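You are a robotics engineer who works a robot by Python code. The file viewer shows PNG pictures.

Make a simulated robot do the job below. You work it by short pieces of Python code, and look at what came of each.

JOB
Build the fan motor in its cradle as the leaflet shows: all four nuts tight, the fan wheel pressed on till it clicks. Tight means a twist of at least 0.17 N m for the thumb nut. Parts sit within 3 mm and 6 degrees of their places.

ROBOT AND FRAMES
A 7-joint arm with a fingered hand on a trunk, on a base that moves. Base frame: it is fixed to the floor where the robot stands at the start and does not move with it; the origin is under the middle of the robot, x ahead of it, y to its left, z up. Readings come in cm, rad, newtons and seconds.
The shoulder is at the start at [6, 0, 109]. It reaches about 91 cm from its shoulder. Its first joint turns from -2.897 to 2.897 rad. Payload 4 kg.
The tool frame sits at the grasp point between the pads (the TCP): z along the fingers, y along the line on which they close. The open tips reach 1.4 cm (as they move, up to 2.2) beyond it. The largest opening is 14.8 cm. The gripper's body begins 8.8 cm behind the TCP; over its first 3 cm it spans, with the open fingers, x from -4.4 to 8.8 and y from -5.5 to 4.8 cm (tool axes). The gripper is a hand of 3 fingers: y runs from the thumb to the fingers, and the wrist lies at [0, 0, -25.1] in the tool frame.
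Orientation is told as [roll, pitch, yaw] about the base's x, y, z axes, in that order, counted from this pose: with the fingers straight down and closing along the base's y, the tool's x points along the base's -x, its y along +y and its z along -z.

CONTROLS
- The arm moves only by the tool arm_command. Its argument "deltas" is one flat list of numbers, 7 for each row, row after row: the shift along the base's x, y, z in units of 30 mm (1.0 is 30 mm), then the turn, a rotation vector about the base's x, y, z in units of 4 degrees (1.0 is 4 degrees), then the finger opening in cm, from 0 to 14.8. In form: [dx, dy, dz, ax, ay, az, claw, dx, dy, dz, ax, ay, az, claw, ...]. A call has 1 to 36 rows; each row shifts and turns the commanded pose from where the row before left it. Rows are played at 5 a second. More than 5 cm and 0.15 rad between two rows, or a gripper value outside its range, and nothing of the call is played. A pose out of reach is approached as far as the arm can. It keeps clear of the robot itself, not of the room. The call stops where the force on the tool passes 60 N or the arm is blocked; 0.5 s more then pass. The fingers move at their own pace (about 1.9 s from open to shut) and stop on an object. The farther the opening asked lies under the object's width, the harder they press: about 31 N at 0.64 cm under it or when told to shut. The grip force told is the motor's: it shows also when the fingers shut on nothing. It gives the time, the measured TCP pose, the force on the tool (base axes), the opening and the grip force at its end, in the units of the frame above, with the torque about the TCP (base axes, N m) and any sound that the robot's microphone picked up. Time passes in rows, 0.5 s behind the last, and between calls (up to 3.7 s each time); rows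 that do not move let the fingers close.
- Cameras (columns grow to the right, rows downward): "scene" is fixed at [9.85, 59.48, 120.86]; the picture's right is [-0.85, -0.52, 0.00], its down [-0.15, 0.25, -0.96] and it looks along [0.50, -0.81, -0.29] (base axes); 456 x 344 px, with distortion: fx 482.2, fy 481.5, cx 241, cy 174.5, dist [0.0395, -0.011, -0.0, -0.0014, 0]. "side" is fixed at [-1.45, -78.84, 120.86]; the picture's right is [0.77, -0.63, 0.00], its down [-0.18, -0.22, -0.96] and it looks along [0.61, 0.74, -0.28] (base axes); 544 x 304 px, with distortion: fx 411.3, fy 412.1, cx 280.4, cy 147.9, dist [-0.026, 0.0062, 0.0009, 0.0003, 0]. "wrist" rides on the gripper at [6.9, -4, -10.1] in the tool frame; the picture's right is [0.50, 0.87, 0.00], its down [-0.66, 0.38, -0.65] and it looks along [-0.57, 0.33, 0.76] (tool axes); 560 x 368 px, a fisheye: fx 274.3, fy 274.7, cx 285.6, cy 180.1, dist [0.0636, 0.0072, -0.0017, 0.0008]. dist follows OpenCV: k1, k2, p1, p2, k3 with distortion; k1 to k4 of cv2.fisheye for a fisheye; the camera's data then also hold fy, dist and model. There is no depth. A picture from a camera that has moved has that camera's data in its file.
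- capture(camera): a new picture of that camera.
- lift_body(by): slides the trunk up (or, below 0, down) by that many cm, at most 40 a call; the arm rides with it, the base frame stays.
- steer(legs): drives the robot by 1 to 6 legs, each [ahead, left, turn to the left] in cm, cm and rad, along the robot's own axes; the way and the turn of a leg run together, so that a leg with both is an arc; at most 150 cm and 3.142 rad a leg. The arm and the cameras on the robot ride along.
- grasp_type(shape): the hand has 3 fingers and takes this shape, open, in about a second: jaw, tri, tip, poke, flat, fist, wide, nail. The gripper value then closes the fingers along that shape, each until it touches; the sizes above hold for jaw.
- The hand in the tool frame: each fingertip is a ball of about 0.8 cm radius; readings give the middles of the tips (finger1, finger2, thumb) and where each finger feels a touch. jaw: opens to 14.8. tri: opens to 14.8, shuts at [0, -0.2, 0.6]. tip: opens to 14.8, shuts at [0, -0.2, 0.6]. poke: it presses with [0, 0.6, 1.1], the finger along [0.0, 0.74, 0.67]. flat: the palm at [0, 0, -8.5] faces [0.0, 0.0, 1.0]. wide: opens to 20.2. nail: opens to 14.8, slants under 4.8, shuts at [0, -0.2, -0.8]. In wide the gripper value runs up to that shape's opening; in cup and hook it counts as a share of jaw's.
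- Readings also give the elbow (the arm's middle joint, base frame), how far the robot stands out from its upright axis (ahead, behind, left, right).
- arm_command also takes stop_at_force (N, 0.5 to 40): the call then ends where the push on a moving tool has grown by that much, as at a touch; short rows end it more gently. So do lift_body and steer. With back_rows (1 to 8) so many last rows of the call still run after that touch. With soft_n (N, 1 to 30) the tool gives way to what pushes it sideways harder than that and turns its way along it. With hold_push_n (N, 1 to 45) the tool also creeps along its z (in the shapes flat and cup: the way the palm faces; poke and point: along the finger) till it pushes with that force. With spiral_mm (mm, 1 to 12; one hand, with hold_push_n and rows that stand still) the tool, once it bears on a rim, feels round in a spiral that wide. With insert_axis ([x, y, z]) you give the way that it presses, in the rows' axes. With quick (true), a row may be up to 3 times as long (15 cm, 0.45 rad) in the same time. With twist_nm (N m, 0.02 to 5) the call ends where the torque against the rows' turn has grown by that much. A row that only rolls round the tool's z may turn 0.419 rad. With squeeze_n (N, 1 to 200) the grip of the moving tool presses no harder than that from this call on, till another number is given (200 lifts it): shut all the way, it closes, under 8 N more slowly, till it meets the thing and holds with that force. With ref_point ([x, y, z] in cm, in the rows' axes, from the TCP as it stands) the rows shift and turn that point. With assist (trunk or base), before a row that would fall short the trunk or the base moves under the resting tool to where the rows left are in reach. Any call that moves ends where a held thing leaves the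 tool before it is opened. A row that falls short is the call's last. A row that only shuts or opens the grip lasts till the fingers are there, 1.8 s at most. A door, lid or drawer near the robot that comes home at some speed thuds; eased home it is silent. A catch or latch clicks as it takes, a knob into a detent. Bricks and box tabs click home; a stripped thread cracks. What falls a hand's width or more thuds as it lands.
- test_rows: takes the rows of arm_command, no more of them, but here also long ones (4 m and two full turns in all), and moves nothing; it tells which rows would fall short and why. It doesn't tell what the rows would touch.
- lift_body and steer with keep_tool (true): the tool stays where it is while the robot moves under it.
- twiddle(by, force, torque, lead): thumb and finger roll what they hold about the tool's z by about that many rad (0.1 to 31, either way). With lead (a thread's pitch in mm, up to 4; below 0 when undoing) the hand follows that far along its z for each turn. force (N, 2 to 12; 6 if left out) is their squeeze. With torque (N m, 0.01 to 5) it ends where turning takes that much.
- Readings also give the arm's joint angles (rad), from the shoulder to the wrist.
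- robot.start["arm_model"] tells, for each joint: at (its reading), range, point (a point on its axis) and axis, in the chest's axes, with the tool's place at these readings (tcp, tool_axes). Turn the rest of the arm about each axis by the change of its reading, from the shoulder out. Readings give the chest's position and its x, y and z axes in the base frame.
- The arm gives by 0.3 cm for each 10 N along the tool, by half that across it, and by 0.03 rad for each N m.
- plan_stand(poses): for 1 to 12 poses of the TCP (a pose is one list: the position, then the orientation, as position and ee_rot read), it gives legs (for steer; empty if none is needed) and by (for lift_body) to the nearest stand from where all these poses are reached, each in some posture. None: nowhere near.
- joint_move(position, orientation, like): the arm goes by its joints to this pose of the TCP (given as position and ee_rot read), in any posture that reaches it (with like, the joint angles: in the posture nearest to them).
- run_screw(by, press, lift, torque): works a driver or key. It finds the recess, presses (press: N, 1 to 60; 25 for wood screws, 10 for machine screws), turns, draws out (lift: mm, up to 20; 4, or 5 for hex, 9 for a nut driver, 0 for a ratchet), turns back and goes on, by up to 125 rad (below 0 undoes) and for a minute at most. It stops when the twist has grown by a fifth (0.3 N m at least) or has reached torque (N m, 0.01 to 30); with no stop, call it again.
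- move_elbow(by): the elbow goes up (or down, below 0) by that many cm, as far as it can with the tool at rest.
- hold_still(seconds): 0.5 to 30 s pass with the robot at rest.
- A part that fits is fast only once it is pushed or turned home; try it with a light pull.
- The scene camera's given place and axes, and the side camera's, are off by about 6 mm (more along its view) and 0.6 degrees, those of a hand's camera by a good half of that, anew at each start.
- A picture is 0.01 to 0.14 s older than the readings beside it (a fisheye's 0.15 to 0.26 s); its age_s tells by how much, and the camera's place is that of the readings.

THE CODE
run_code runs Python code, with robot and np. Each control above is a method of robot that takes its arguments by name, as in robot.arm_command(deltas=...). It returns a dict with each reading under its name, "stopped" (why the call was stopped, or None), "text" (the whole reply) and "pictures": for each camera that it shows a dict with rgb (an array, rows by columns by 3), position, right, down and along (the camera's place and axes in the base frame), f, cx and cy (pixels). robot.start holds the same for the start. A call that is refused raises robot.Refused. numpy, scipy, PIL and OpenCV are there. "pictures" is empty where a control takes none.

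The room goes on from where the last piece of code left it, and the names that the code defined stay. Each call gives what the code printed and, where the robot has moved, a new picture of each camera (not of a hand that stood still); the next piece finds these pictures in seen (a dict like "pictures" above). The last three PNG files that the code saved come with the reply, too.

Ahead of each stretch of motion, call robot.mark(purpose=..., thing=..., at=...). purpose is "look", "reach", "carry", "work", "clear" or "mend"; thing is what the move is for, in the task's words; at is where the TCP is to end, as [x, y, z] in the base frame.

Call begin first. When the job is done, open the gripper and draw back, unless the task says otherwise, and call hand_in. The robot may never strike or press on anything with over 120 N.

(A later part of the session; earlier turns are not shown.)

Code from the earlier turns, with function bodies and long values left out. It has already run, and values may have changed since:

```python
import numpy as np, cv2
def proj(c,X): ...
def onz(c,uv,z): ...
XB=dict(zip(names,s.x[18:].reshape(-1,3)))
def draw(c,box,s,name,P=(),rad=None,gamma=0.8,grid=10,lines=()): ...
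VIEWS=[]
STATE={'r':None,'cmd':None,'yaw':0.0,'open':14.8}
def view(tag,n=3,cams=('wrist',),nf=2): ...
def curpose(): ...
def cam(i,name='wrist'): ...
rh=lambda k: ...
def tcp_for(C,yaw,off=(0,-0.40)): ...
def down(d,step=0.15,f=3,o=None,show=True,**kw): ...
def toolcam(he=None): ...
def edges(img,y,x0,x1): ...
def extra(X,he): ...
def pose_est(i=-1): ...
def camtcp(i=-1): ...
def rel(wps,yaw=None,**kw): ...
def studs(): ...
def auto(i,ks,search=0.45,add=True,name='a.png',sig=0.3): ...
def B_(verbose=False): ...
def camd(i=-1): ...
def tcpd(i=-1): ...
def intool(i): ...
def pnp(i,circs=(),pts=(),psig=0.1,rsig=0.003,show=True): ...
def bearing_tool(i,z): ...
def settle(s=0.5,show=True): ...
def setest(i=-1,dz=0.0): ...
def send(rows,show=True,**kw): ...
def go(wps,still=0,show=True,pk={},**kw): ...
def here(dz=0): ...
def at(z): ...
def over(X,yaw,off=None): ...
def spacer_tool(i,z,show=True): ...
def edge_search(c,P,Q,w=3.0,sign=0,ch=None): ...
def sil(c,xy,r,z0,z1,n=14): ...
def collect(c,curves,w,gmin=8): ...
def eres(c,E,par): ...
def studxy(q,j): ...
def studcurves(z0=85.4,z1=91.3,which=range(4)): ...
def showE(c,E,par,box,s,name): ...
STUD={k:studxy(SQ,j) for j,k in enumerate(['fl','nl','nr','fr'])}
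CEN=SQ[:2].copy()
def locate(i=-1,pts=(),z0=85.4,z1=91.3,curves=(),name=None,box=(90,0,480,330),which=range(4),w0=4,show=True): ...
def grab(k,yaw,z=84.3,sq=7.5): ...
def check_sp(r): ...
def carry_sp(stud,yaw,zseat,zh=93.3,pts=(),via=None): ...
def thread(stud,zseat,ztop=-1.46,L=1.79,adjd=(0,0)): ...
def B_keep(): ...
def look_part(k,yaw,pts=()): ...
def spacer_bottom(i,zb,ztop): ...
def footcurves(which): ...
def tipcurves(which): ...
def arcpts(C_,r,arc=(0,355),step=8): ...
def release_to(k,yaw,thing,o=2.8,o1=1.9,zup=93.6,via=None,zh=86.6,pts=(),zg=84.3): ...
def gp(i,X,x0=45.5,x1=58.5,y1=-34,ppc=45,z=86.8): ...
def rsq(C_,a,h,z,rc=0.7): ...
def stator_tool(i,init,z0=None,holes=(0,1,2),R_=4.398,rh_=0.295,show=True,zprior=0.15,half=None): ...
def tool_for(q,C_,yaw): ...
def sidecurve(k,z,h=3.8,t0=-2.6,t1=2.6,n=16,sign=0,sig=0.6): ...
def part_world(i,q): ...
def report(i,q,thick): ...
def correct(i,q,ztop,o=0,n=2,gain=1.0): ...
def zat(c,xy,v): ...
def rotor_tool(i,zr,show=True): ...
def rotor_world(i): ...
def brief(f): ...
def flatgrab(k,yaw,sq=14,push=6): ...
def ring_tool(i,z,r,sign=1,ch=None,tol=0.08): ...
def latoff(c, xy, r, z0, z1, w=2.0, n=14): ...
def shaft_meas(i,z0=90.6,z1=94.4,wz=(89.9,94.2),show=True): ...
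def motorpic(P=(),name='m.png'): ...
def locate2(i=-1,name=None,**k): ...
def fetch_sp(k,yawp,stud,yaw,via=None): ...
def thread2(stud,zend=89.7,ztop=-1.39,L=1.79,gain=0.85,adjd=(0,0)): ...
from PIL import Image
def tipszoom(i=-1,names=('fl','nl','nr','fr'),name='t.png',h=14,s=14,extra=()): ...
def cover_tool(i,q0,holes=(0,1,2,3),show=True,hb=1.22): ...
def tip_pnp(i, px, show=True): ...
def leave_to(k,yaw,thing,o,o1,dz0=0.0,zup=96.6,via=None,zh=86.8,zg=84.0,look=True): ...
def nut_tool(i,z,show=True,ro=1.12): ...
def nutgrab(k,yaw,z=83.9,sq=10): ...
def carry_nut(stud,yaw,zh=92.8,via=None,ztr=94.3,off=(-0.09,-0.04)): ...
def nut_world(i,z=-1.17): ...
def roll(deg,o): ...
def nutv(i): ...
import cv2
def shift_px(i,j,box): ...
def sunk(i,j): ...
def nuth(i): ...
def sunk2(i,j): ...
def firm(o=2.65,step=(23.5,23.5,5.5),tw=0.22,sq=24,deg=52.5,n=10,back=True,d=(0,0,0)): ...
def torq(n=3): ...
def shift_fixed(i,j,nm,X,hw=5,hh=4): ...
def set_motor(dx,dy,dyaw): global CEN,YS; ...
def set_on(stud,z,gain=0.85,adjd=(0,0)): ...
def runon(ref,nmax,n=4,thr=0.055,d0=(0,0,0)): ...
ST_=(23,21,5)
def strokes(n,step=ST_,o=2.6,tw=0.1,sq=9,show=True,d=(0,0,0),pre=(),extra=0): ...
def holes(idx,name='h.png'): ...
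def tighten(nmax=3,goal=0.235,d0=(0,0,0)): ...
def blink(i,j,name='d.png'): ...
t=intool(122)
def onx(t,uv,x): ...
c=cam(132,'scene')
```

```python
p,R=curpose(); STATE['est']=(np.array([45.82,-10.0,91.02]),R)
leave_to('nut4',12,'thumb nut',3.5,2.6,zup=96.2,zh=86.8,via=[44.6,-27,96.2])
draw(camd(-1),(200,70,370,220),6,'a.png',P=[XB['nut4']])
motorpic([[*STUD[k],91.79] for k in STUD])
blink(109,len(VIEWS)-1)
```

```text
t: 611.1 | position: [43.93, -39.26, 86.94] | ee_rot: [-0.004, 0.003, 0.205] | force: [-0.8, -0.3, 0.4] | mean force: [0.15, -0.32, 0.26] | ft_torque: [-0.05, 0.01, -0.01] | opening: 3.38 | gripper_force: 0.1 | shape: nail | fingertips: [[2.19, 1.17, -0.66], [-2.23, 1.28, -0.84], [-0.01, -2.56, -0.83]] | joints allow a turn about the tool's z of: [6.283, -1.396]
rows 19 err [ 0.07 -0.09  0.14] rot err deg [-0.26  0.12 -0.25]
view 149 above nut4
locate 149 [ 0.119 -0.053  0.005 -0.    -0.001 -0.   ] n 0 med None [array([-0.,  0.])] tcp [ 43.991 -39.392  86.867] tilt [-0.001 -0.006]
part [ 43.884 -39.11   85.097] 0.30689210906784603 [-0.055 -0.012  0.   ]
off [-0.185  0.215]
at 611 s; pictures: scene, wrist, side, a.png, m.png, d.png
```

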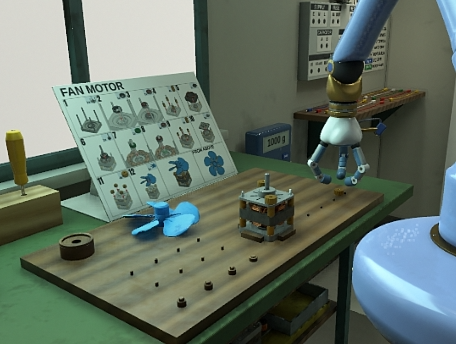

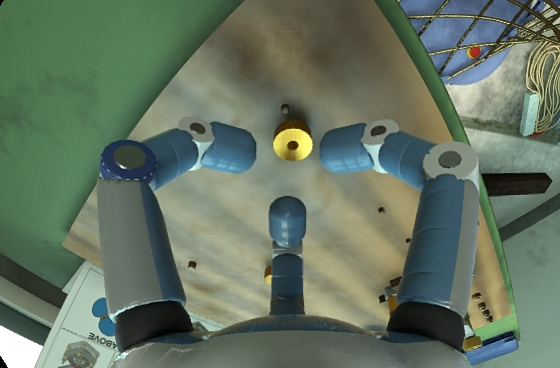

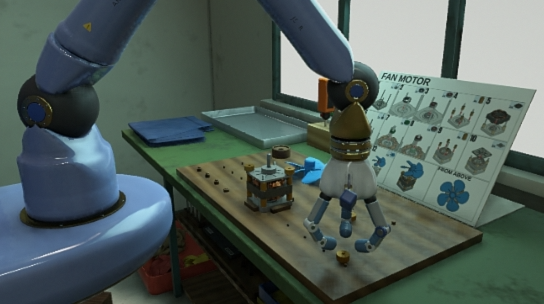

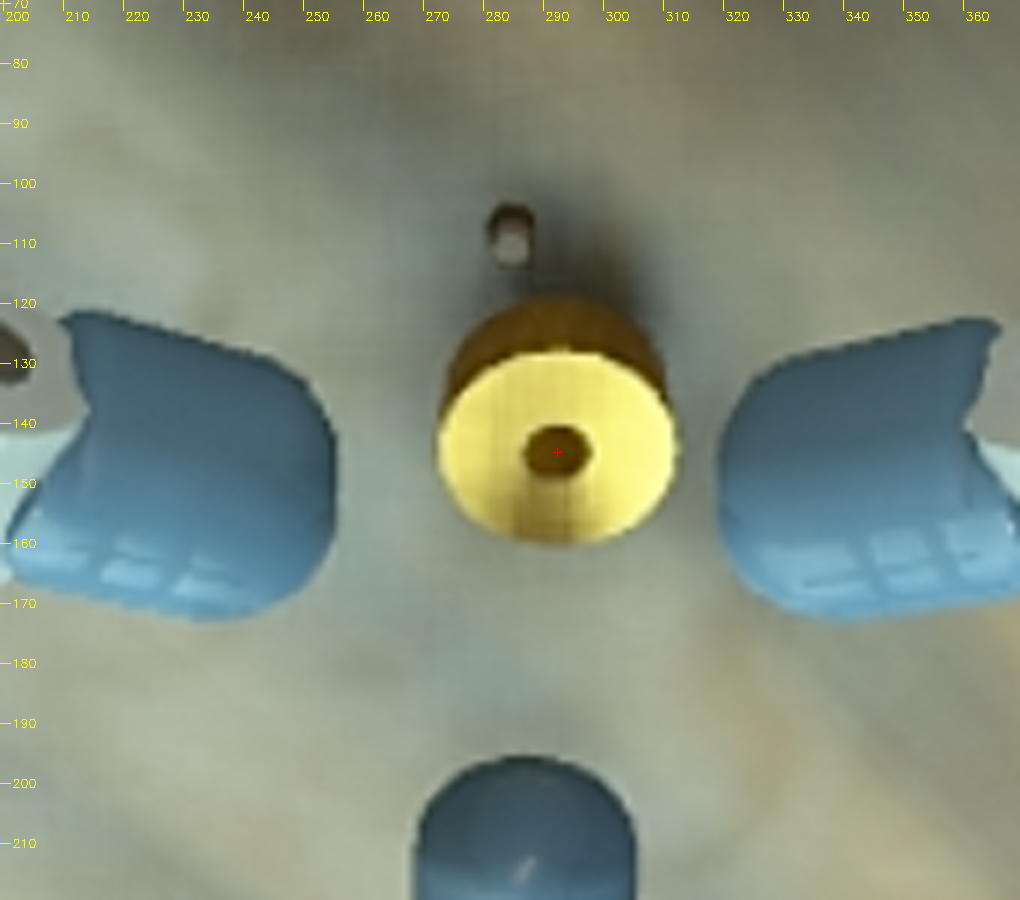

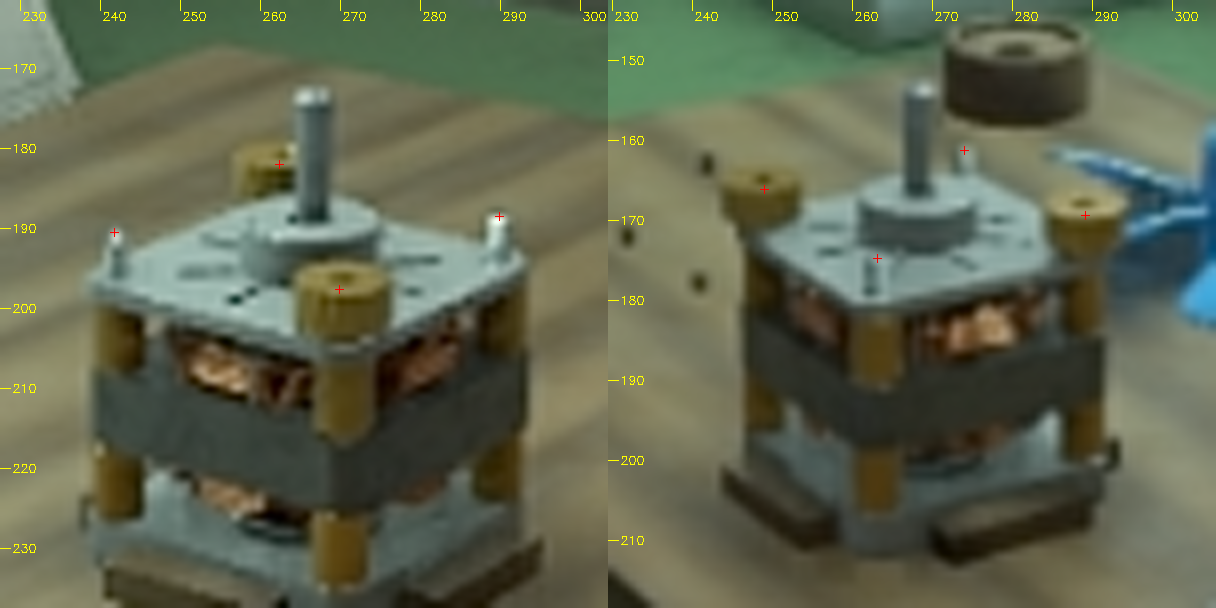

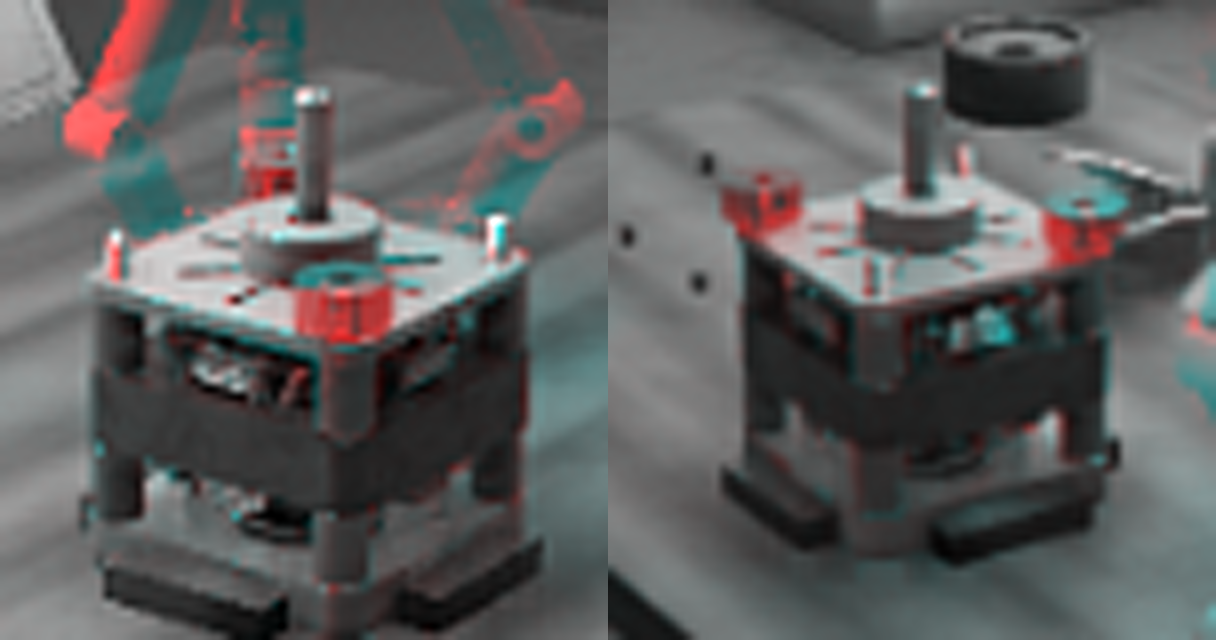

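```python
def nutcurves(k,z=92.09):
    th=np.linspace(0,2*np.pi,24,endpoint=False); N=np.c_[np.cos(th),np.sin(th),0*th]
    return [((lambda c,par,k=k:(np.array([*STUD[k],z])+1.07*N,N)),None,0,dict(sig=0.7)),((lambda c,par,k=k:(np.array([*STUD[k],z])+0.3*N[::2],N[::2])),None,1,dict(sig=0.7))]
r=nutgrab('nut4',12,z=83.88)
for z in(-1.17,-1.27): nut_tool(-1,z,ro=1.07)
zshut=(r['position'][2],tcpd(-1)[0][2]); print(zshut)
ok=1.6<r['opening']<2.2 and all(x is not None for x in r['touch']); print(ok)
if ok:
    carry_nut('nr',-28.8)
    locate(-1,which=[],curves=studcurves(90.9,91.6,[0,2])+nutcurves('nl')+nutcurves('fr'),name='b.png',box=(150,60,450,290))
    print(nut_world(-1,-1.25),STUD['nr'])
    tipszoom(-1,('fl','nr'),extra=[[*STUD['nl'],92.09]])
```

```text
t: 614.5 | position: [43.79, -38.93, 83.86] | ee_rot: [0.009, -0.003, 0.212] | force: [-0.2, 0.2, 0.8] | mean force: [-0.15, 0.13, 0.28] | ft_torque: [0.02, -0.02, -0.05] | opening: 1.81 | gripper_force: 9.8 | shape: nail | fingertips: [[1.34, 0.66, -0.87], [-1.39, 0.81, -0.89], [0.01, -1.8, -0.99]] | touch: [[0.91, 0.44, -0.91], [-0.97, 0.5, -0.88], [-0.01, -1.22, -0.87]] | joints allow a turn about the tool's z of: [6.283, -1.396]
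view 150 nut4 shut
nut hole [-0.338  0.049 -1.17 ] 0.312 outer [-0.344  0.061 -1.17 ] 1.112 0.01
nut hole [-0.259  0.004 -1.27 ] 0.31 outer [-0.265  0.017 -1.27 ] 1.101 0.011
(83.86, np.float64(83.68862427923216))
True
t: 618.4 | position: [44.82, -16.06, 92.66] | ee_rot: [0.005, -0.002, -0.498] | force: [-0.1, -0.9, 0.9] | mean force: [-0.21, 0.09, -0.38] | ft_torque: [0.04, -0.05, -0.01] | opening: 1.81 | gripper_force: 9.6 | shape: nail | fingertips: [[1.34, 0.66, -0.87], [-1.39, 0.81, -0.89], [0.01, -1.8, -0.99]] | touch: [[0.93, 0.42, -0.93], [-0.98, 0.44, -0.98], [-0.04, -1.13, -0.91]] | joints allow a turn about the tool's z of: [5.411, -2.793]
rows 19 err [-0.14 -0.02 -0.14] rot err deg [ 0.2  -0.24  0.27]
view 151 nut over nr
locate 151 [ 0.011  0.01  -0.043 -0.     0.     0.   ] n 85 med 0.37 [] tcp [ 44.83  -15.99   92.644] tilt [0.002 0.002]
(array([ 45.107, -16.102,  92.595]), array([-0.297,  0.034, -1.25 ]), np.float64(1.0950685174885968)) [ 45.023 -16.115]
[356.3 237.6]
[284.7 155.8]
[393.8 174.7]
at 618 s; pictures: scene, wrist, side, b.png, t.png
```

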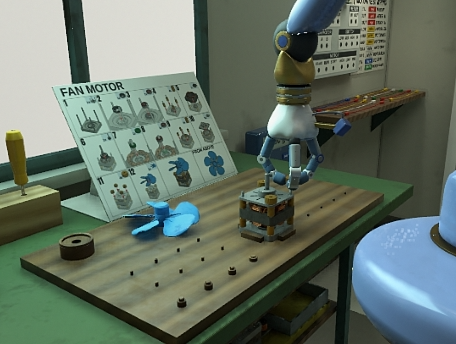

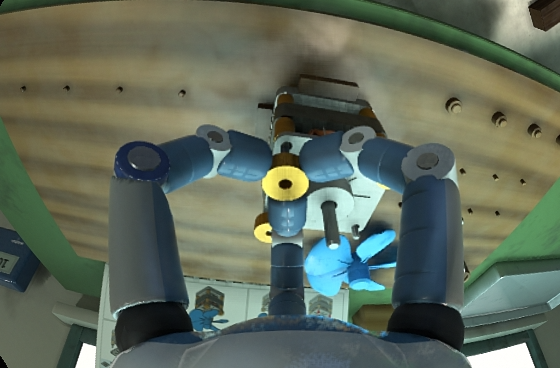

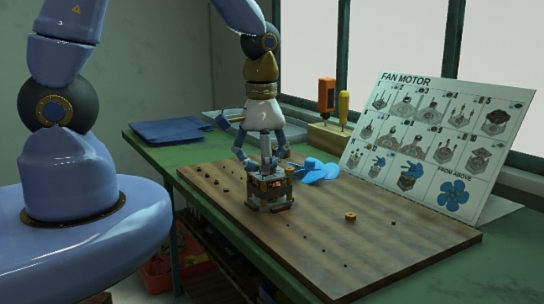

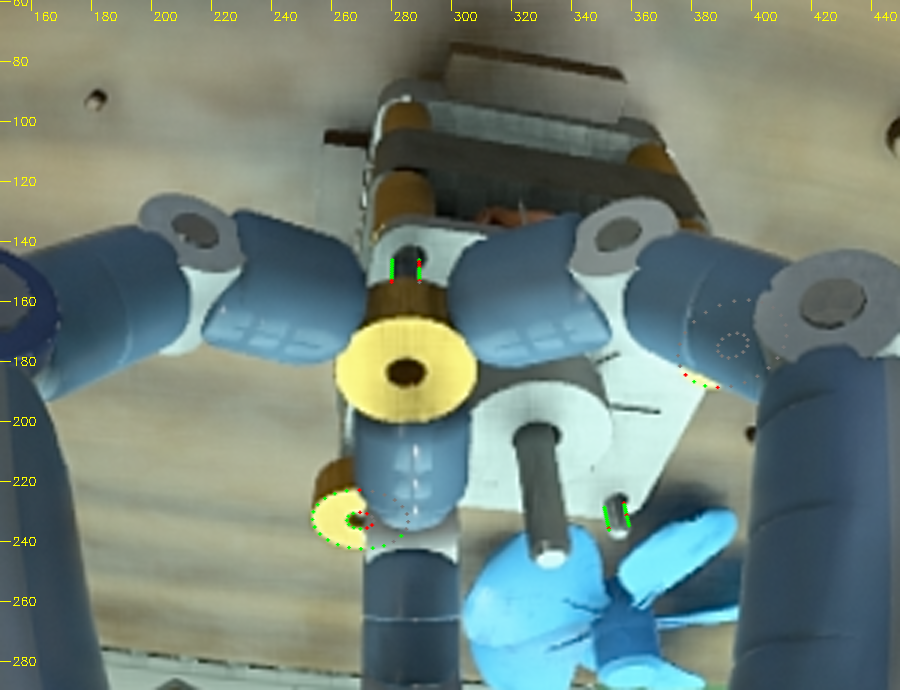

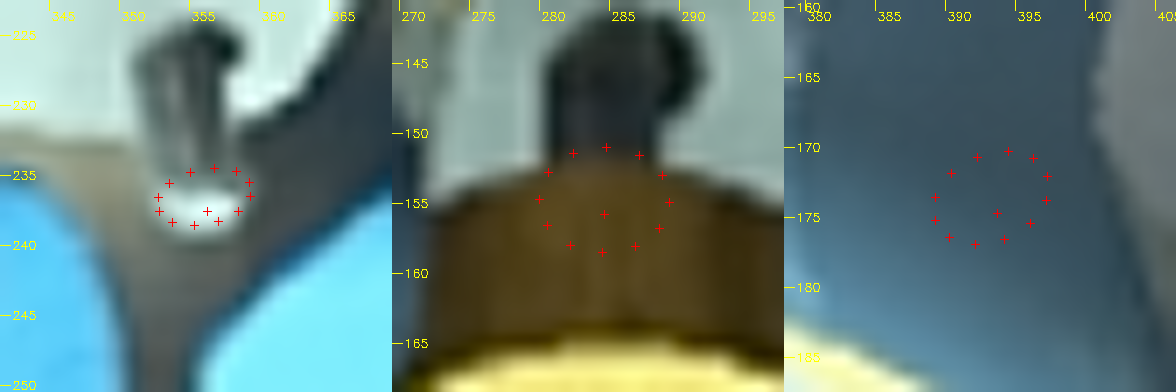

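```python
r=set_on('nr',-1.4)
draw(camd(-1),(150,70,450,280),4,'a.png')
motorpic([[*STUD['nr'],z] for z in(90.79,92.09)])
```

```text
[ 44.977 -16.105  92.744] [-0.183 -0.031 -1.4  ] 1.0782199807357955 [ 0.039 -0.008]
t: 621.2 | position: [44.87, -15.92, 90.89] | ee_rot: [0.005, -0.002, -0.498] | force: [-0.2, -0.6, 0.5] | ft_torque: [0.0, 0.01, -0.01] | opening: 1.64 | gripper_force: 9.8 | shape: nail | fingertips: [[1.21, 0.55, -0.98], [-1.15, 0.65, -1.01], [-0.01, -1.66, -0.95]] | touch: [[0.79, 0.41, -1.04], [-0.87, 0.49, -0.87], [-0.05, -1.34, -0.91]] | joints allow a turn about the tool's z of: [5.236, -2.793] | stopped in row 11: the force on the tool changed by as much as was asked; the commanded pose now lies on the row's line, as far along as the tool got
view 152 nut on nr
nut top by reading 92.29
at 621 s; pictures: scene, wrist, side, a.png, m.png
```

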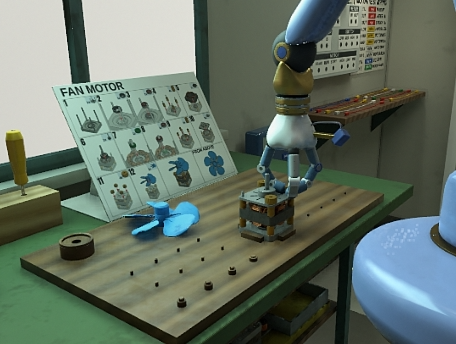

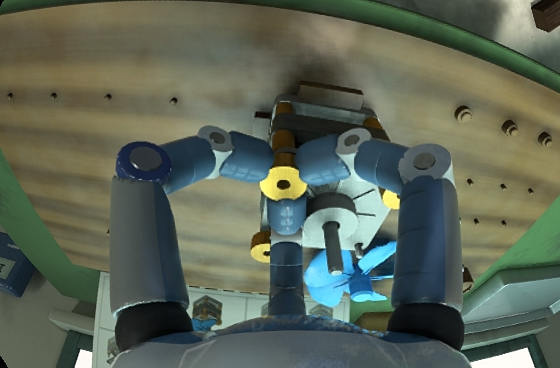

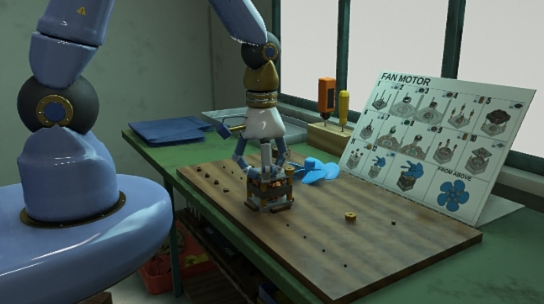

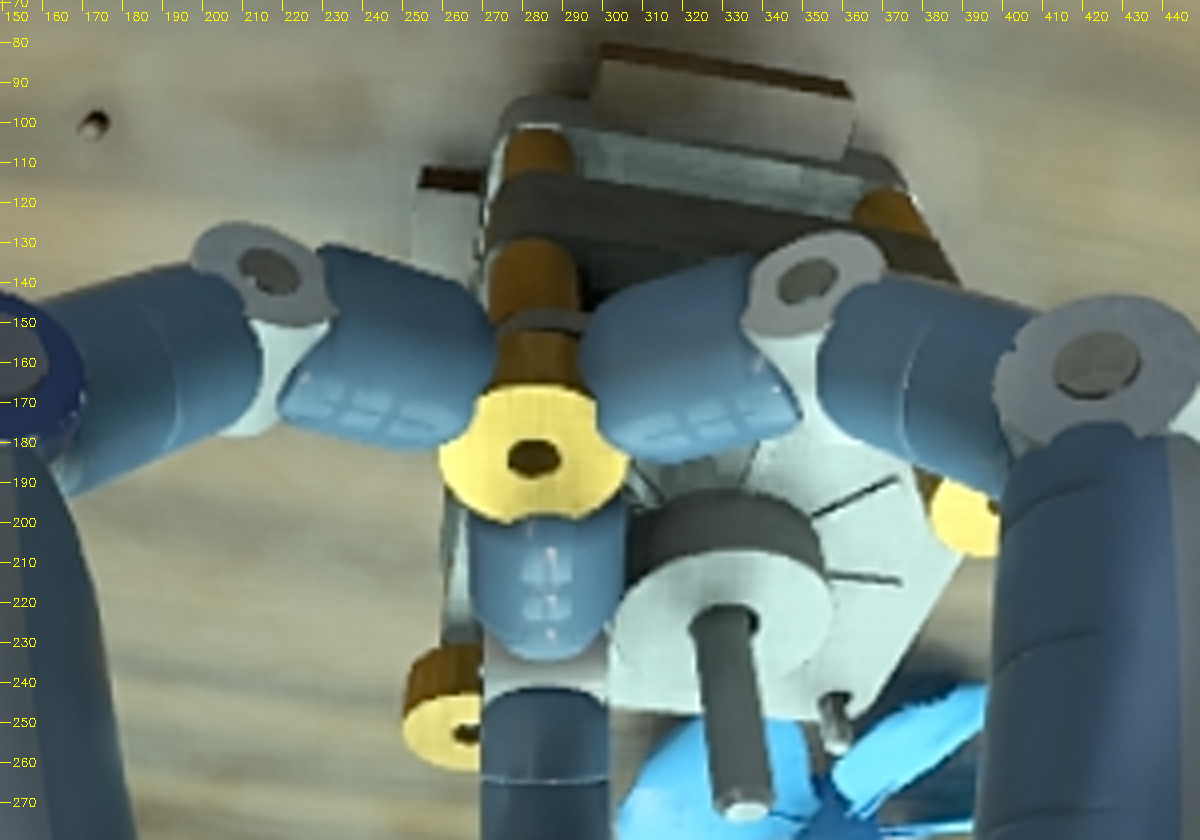

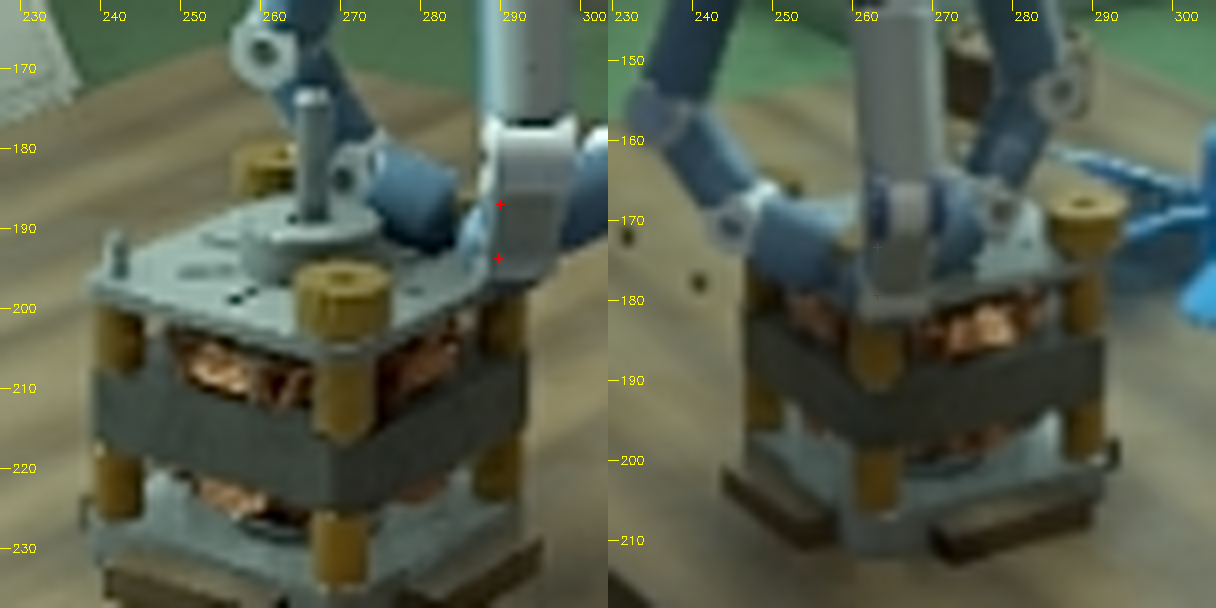

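```python
robot.mark(purpose='work',thing='thumb nut',at=[44.9,-16.05,90.97])
r=strokes(3,d=(0.04,-0.09,0.07),pre=[roll(-s,0) for s in ST_]+[[0]*7])
view('strokes nr',3); REF=len(VIEWS)-1; print(nuth(REF))
if not r['stopped']: r=runon(REF,1,thr=0.075)
draw(camd(-1),(150,70,450,280),4,'a.png')
```

```text
t: 632.3 | position: [45.01, -16.12, 90.96] | ee_rot: [0.004, 0.0, -1.356] | force: [0.2, -2.3, 0.3] | ft_torque: [0.01, -0.01, 0.03] | opening: 1.83 | gripper_force: 9.0 | shape: nail | fingertips: [[1.34, 0.8, -0.9], [-1.37, 0.76, -0.95], [0.06, -1.75, -0.85]] | touch: [[0.86, 0.5, -0.95], [-0.95, 0.43, -0.88], [0.13, -1.37, -0.9]] | joints allow a turn about the tool's z of: [4.538, -3.665]
view 153 strokes nr
[284.82 182.61]
view 154 strokes
645.8 [44.96, -16.09, 90.94] [0.005, -0.002, -1.363] F [0.9, -3.4, 0.1] T [0.04, 0.02, 0.07] 1.88 None [285.11 183.11] [0.565 0.5   0.015]
at 646 s; pictures: scene, wrist, side, a.png
```

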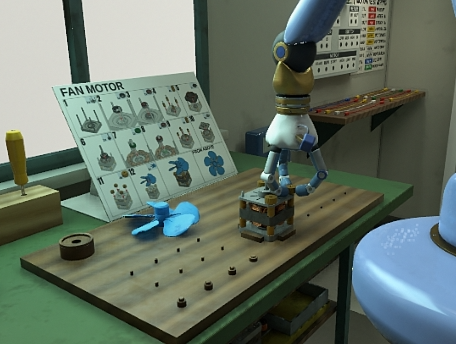

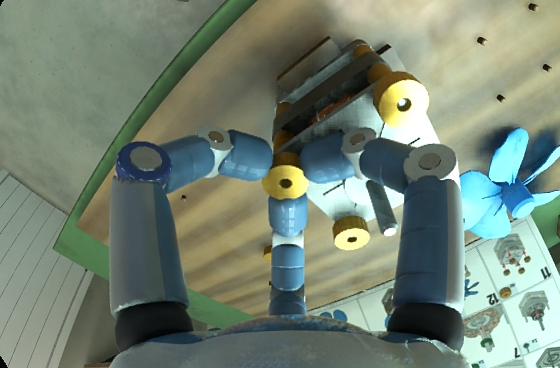

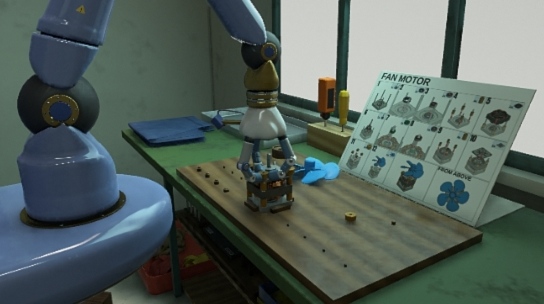

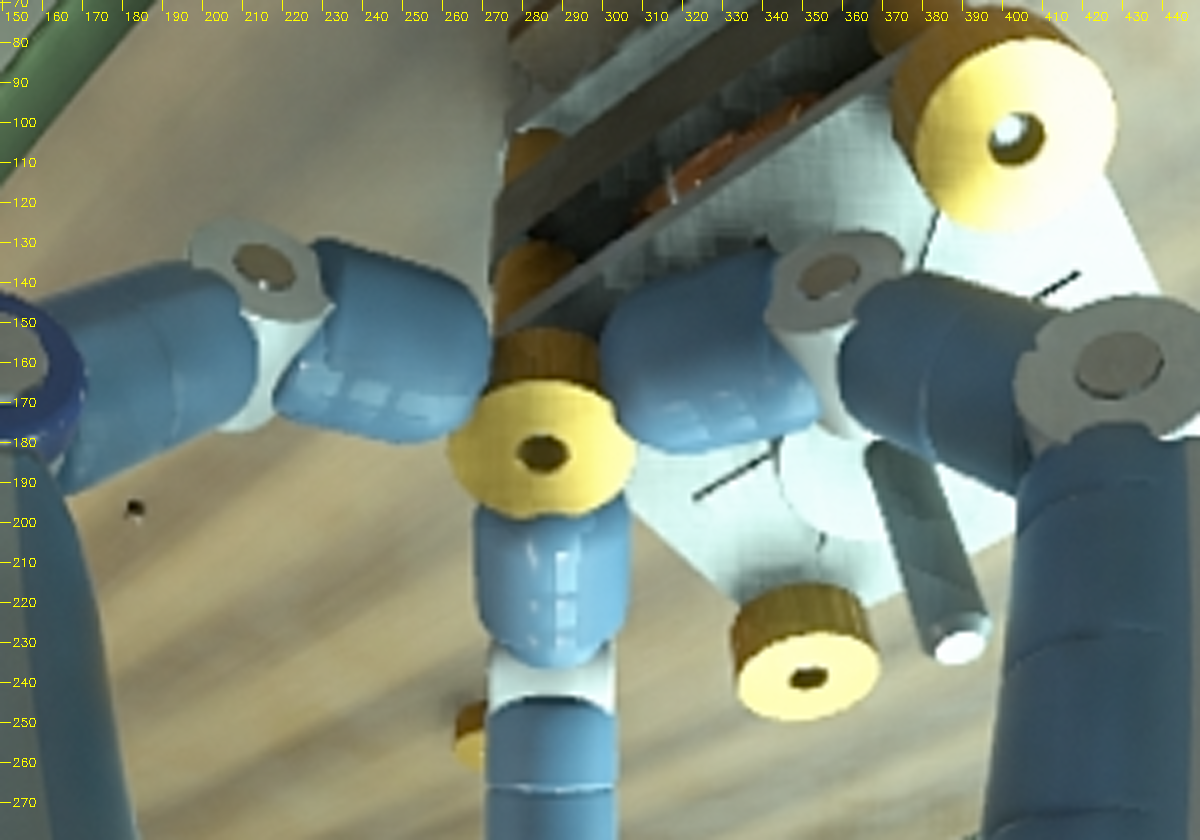

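```python
def runon(ref,nmax,sq=9,tw=0.1,thr=0.085,n=4):
    r=STATE['r']
    for k in range(nmax):
        F=np.array(r['force'][:2]); d=np.clip(0.018*F,-0.07,0.07) if np.linalg.norm(F)>1.6 else np.zeros(2)
        r=strokes(n,show=False,d=(d[0],d[1],0),sq=sq,tw=tw); view('strokes',3)
        print(r['t'],r['position'],r['ee_rot'],'F',r['force'],'T',r['ft_torque'],r['opening'],r['stopped'],nuth(-1),sunk2(ref,len(VIEWS)-1))
        if r['stopped'] or r['ft_torque'][2]>thr: break
    return r
r=runon(REF,5)
holes([125,128,140,142,143,146,148]+list(range(REF,len(VIEWS))))
draw(camd(-1),(150,70,450,280),4,'a.png')
```

```text
view 155 strokes
658.4 [44.97, -16.14, 90.95] [0.005, -0.004, -1.358] F [0.4, -0.2, 0.2] T [0.03, 0.01, 0.02] 1.88 None [286.04 181.59] [ 0.241 -1.02   0.098]
view 156 strokes
671.4 [44.9, -16.21, 91.01] [0.0, 0.0, -1.362] F [-0.3, -1.3, 0.1] T [0.01, 0.0, 0.02] 1.82 None [286.3  180.94] [-0.036 -1.67   0.12 ]
view 157 strokes
685.0 [45.01, -16.12, 90.91] [0.007, -0.007, -1.358] F [-0.3, 0.0, 0.7] T [0.0, -0.01, 0.06] 1.47 stopped in row 36: the torque grew by the amount asked; the commanded pose is now the measured one [285.53 182.31] [ 0.872 -0.3    0.103]
at 685 s; pictures: scene, wrist, side, h.png, a.png
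```

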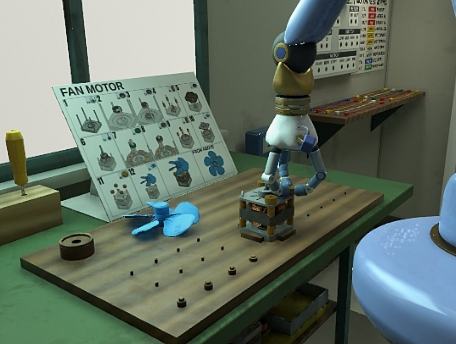

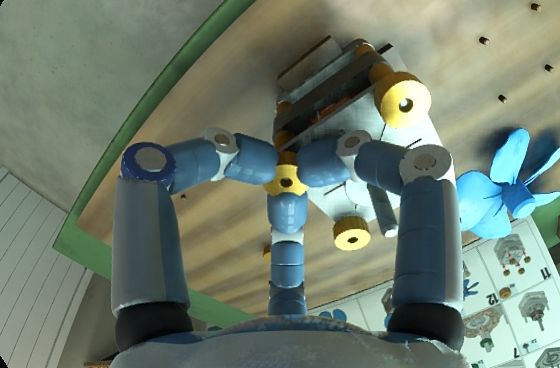

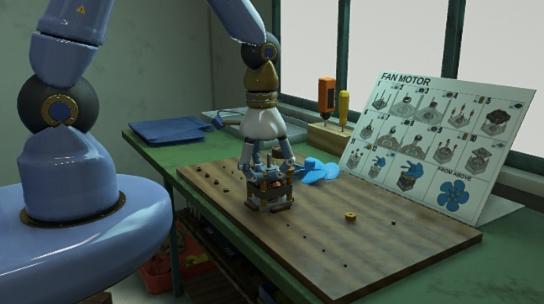

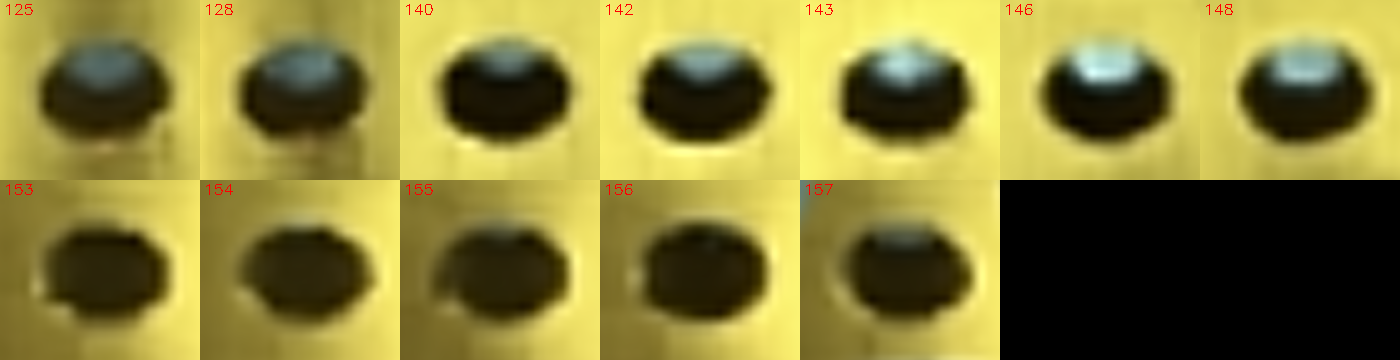

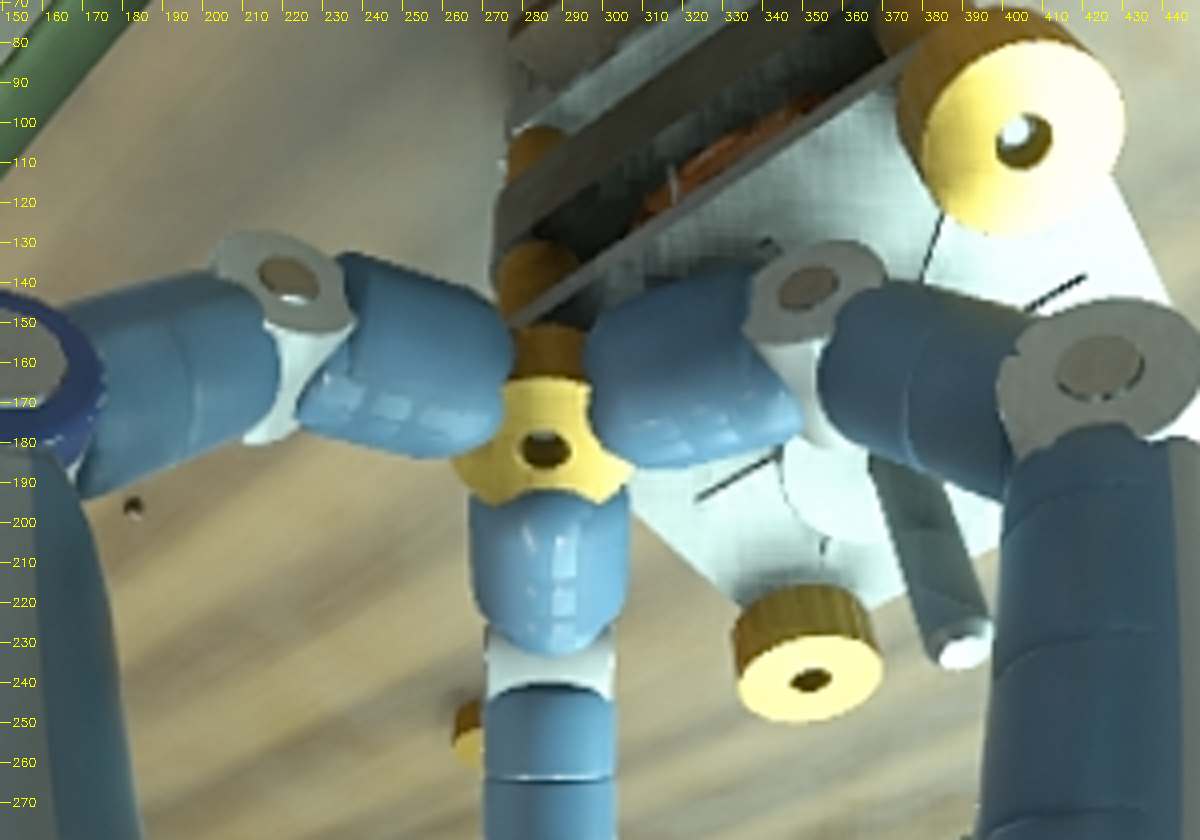

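```python
print(STATE['r']['touch'],STATE['r']['fingertips'],STATE['r']['gripper_force'])
r=runon(REF,2,tw=0.13)
if not r['stopped'] and r['ft_torque'][2]<0.085: r=runon(REF,2,tw=0.13,sq=20)
holes([125,128,140,142,143,146,148]+list(range(REF+2,len(VIEWS))))
draw(camd(-1),(150,70,450,280),4,'a.png')
```

```text
[[0.88, 0.5, -0.88], [-0.92, 0.52, -0.8], [0.0, -1.15, -0.91]] [[1.13, 0.57, -0.94], [-0.98, 0.61, -0.99], [-0.04, -1.28, -0.97]] 9.0
view 158 strokes
698.0 [45.0, -16.22, 90.77] [0.001, -0.006, -1.363] F [-0.1, -1.2, -0.1] T [0.0, 0.04, 0.04] 1.83 None [287.32 182.12] [ 2.184 -0.49   0.239]
view 159 strokes
705.1 [44.95, -16.23, 90.85] [-0.001, -0.004, -1.361] F [0.8, -0.7, 0.0] T [-0.01, -0.02, 0.03] 2.41 stopped in row 19: the torque grew by the amount asked; the commanded pose is now the measured one [287.02 182.22] [ 1.384 -0.39   0.157]
at 706 s; pictures: scene, wrist, side, h.png, a.png
```

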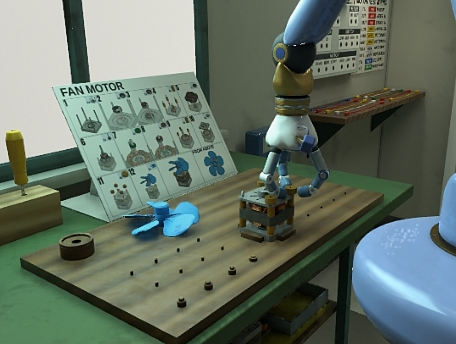

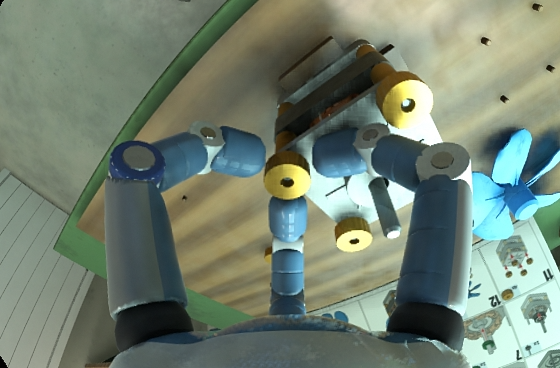

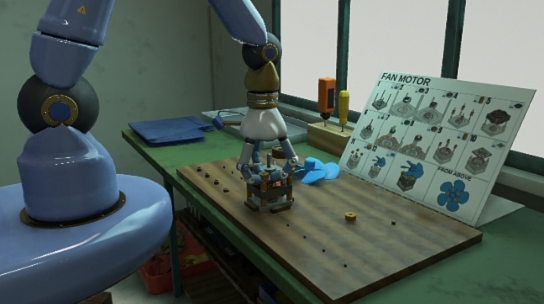

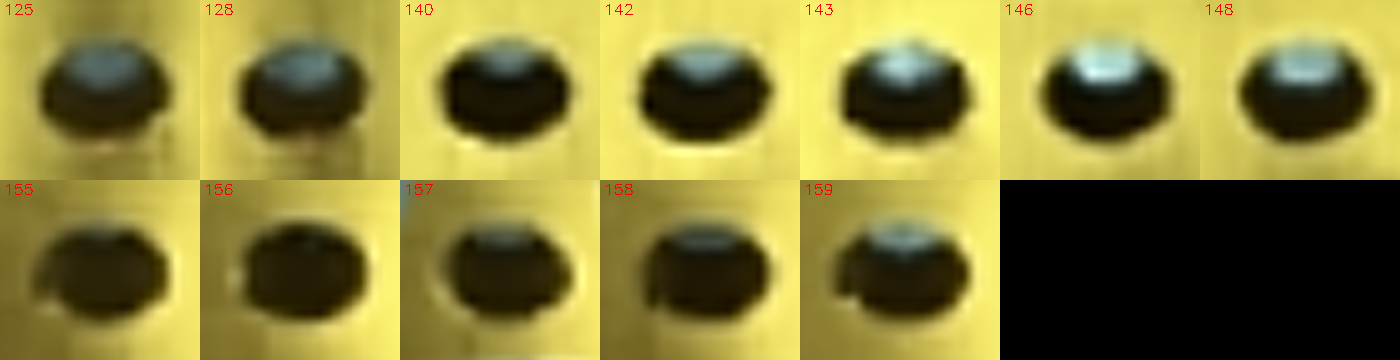

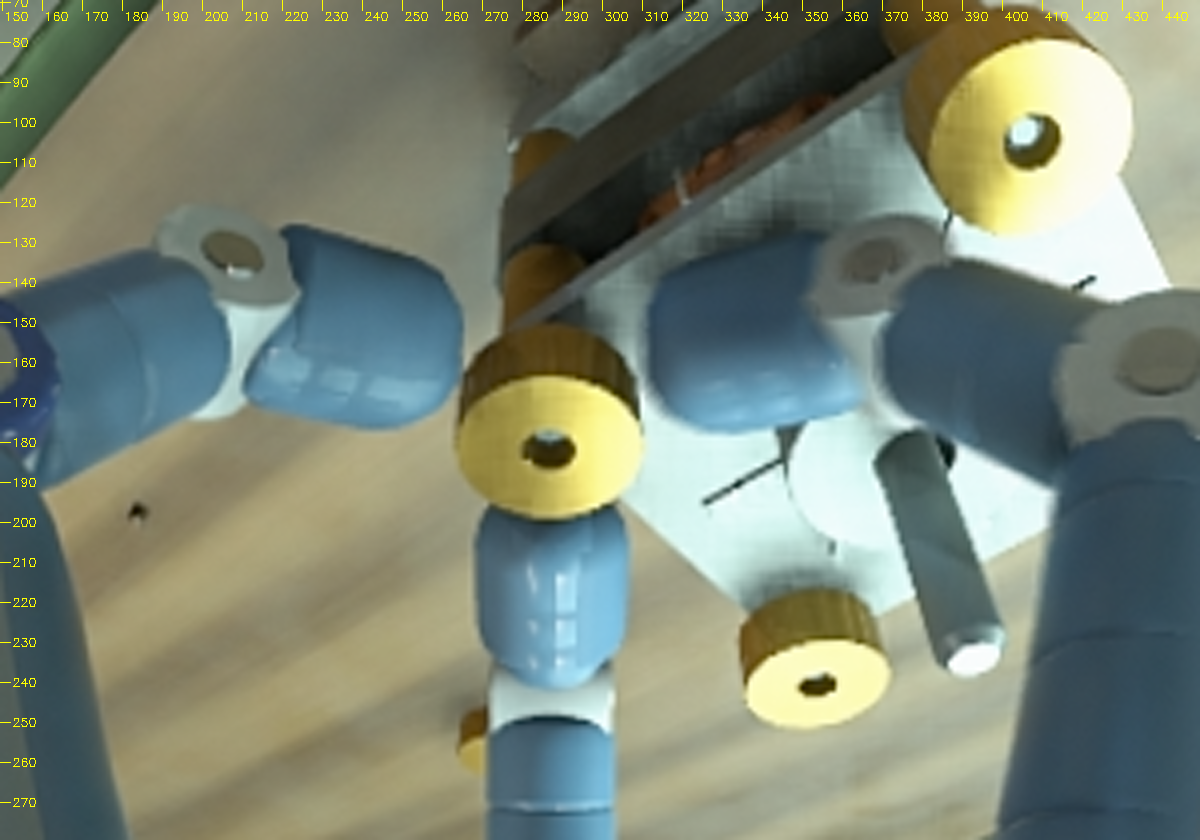

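```python
one=[[0,0,0.17/3,0,0,0,2.6]]+[roll(s,2.6) for s in ST_]+[[0]*7]+[roll(-s,0) for s in ST_]+[[0]*7]
r=strokes(3,tw=0.13,sq=12,pre=one); view('strokes',3); print(nuth(-1))
if not r['stopped'] and r['ft_torque'][2]<0.085: r=runon(REF,2,tw=0.13,sq=20)
holes([125,128,140,142,143,146,148]+list(range(REF+4,len(VIEWS))))
draw(camd(-1),(150,70,450,280),4,'a.png')
```

```text
t: 719.0 | position: [44.9, -16.17, 90.95] | ee_rot: [-0.004, -0.004, -1.366] | force: [-1.3, 0.4, -0.8] | ft_torque: [-0.01, 0.02, 0.01] | opening: 1.82 | gripper_force: 8.9 | shape: nail | fingertips: [[1.38, 0.7, -0.88], [-1.24, 0.76, -0.9], [-0.04, -1.65, -0.84]] | touch: [[0.92, 0.52, -0.89], [-0.9, 0.49, -0.86], [-0.06, -1.12, -0.93]] | joints allow a turn about the tool's z of: [4.538, -3.665]
view 160 strokes
[287.38 178.99]
view 161 strokes
731.5 [44.89, -16.16, 90.93] [-0.003, 0.0, -1.367] F [0.3, -3.6, 0.1] T [-0.03, 0.01, -0.01] 1.76 None [287.26 179.22] [ 0.199 -3.39   0.27 ]
view 162 strokes
736.6 [44.95, -16.1, 90.81] [-0.004, 0.0, -1.359] F [0.4, 0.0, -0.4] T [0.01, -0.04, 0.04] 2.33 stopped in row 10: the torque grew by the amount asked; the commanded pose is now the measured one [289.65 179.97] [ 1.408 -2.64   0.326]
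at 737 s; pictures: scene, wrist, side, h.png, a.png
```

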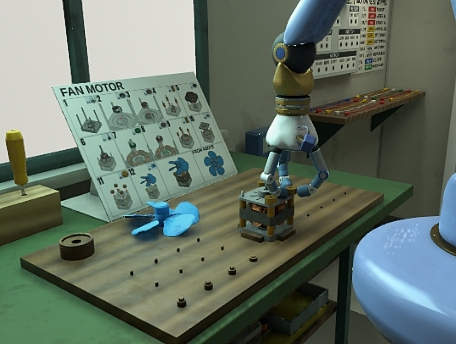

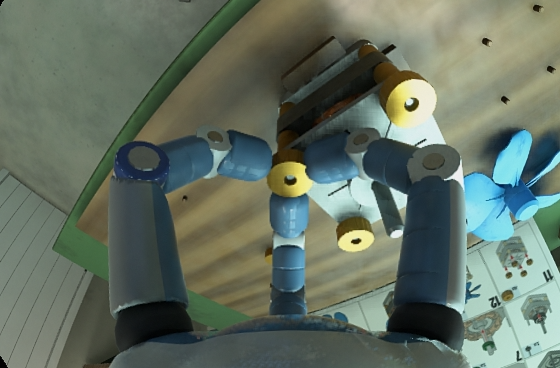

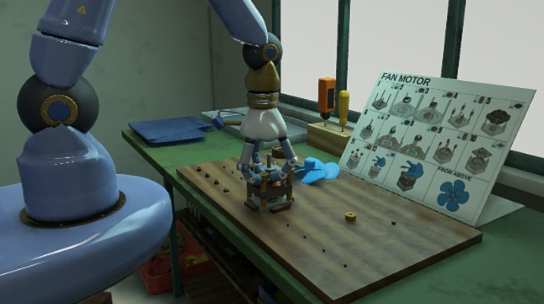

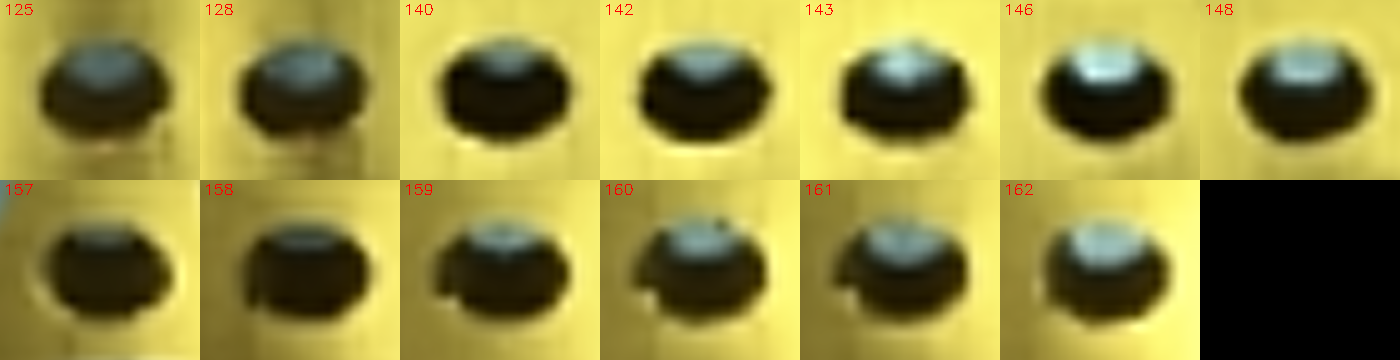

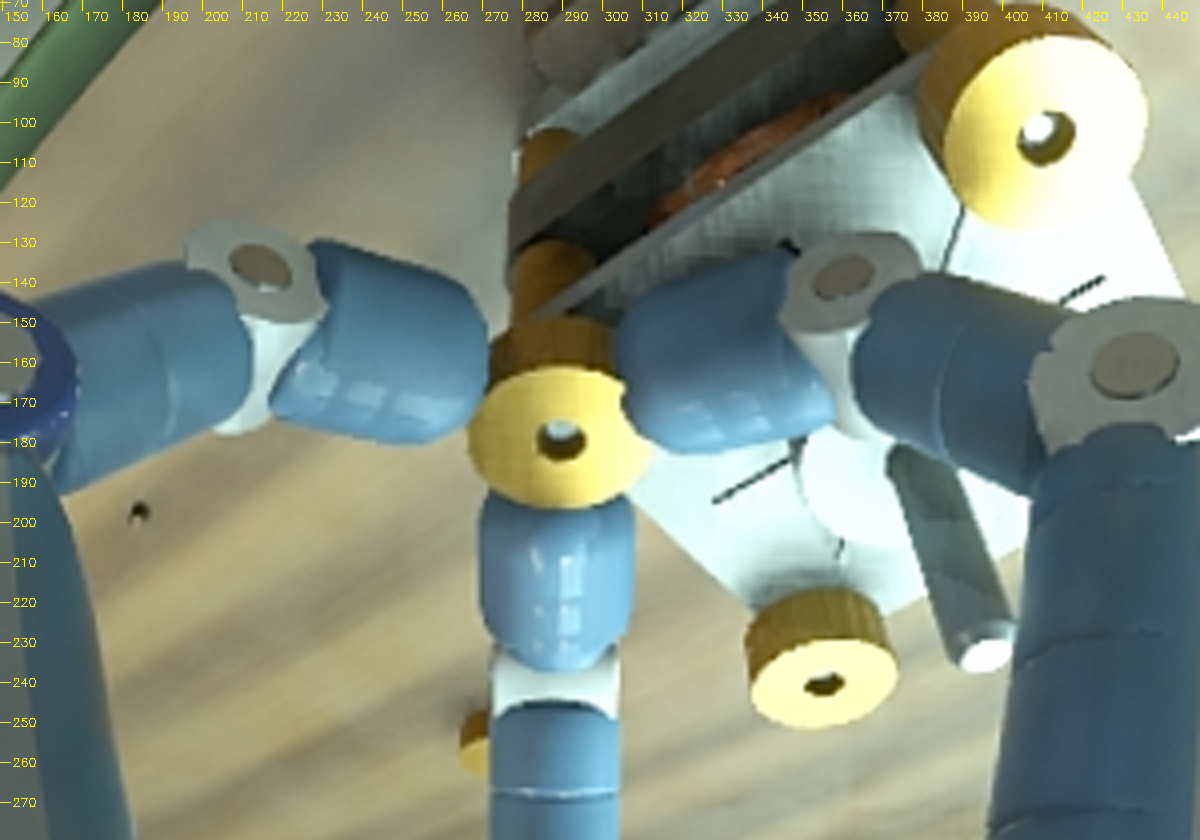

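```python
def tighten(nmax=4,goal=0.235,d0=(0,0,0)):
    last=None; d=d0
    for k in range(nmax):
        r=firm(o=2.6,step=ST_,deg=49,sq=31,tw=0.26,n=10,d=d); d=(0,0,0)
        last=r['ft_torque'][2]
        if last>0.19 or r['stopped']: last=(last+2*torq(2)[2])/3
        print('torque',last)
        if last>=goal or r['stopped']: break
    return last
tq=tighten(nmax=3,d0=(0.06,0.05,0.08))
draw(camd(-1),(150,70,450,280),4,'a.png')
```

```text
t: 741.0 | position: [44.96, -16.24, 90.78] | ee_rot: [-0.008, 0.002, -1.354] | force: [-0.2, -2.8, -0.1] | ft_torque: [0.01, 0.02, 0.17] | opening: 1.68 | gripper_force: 31.4 | shape: nail | fingertips: [[1.4, 0.59, -0.93], [-1.19, 0.84, -0.93], [0.03, -1.6, -0.97]] | touch: [[1.0, 0.56, -0.88], [-0.87, 0.54, -0.9], [0.11, -1.22, -0.93]] | joints allow a turn about the tool's z of: [4.538, -3.665]
view 163 firm
torque 0.17
t: 747.9 | position: [44.97, -16.16, 90.82] | ee_rot: [-0.007, 0.0, -1.236] | force: [-1.3, -0.5, -0.1] | ft_torque: [-0.01, -0.01, 0.26] | opening: 1.61 | gripper_force: 30.9 | shape: nail | fingertips: [[1.42, 0.75, -0.91], [-1.08, 0.8, -0.87], [-0.04, -1.56, -0.87]] | touch: [[1.05, 0.62, -0.91], [-0.78, 0.52, -0.86], [-0.07, -1.1, -0.86]] | joints allow a turn about the tool's z of: [4.538, -3.491] | stopped in row 10: the torque grew by the amount asked; the commanded pose is now the measured one
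view 164 firm
t 748.9 torques [[-0.01, 0.01, 0.26], [0.18, -0.08, 0.65]] mean force [-0.43, -0.33, -0.03] touch [[0.1, 1.06, -1.18], [-0.93, 0.23, -1.1], [0.0, -1.17, -1.09]]
torque 0.38999999999999996
at 749 s; pictures: scene, wrist, side, a.png
```

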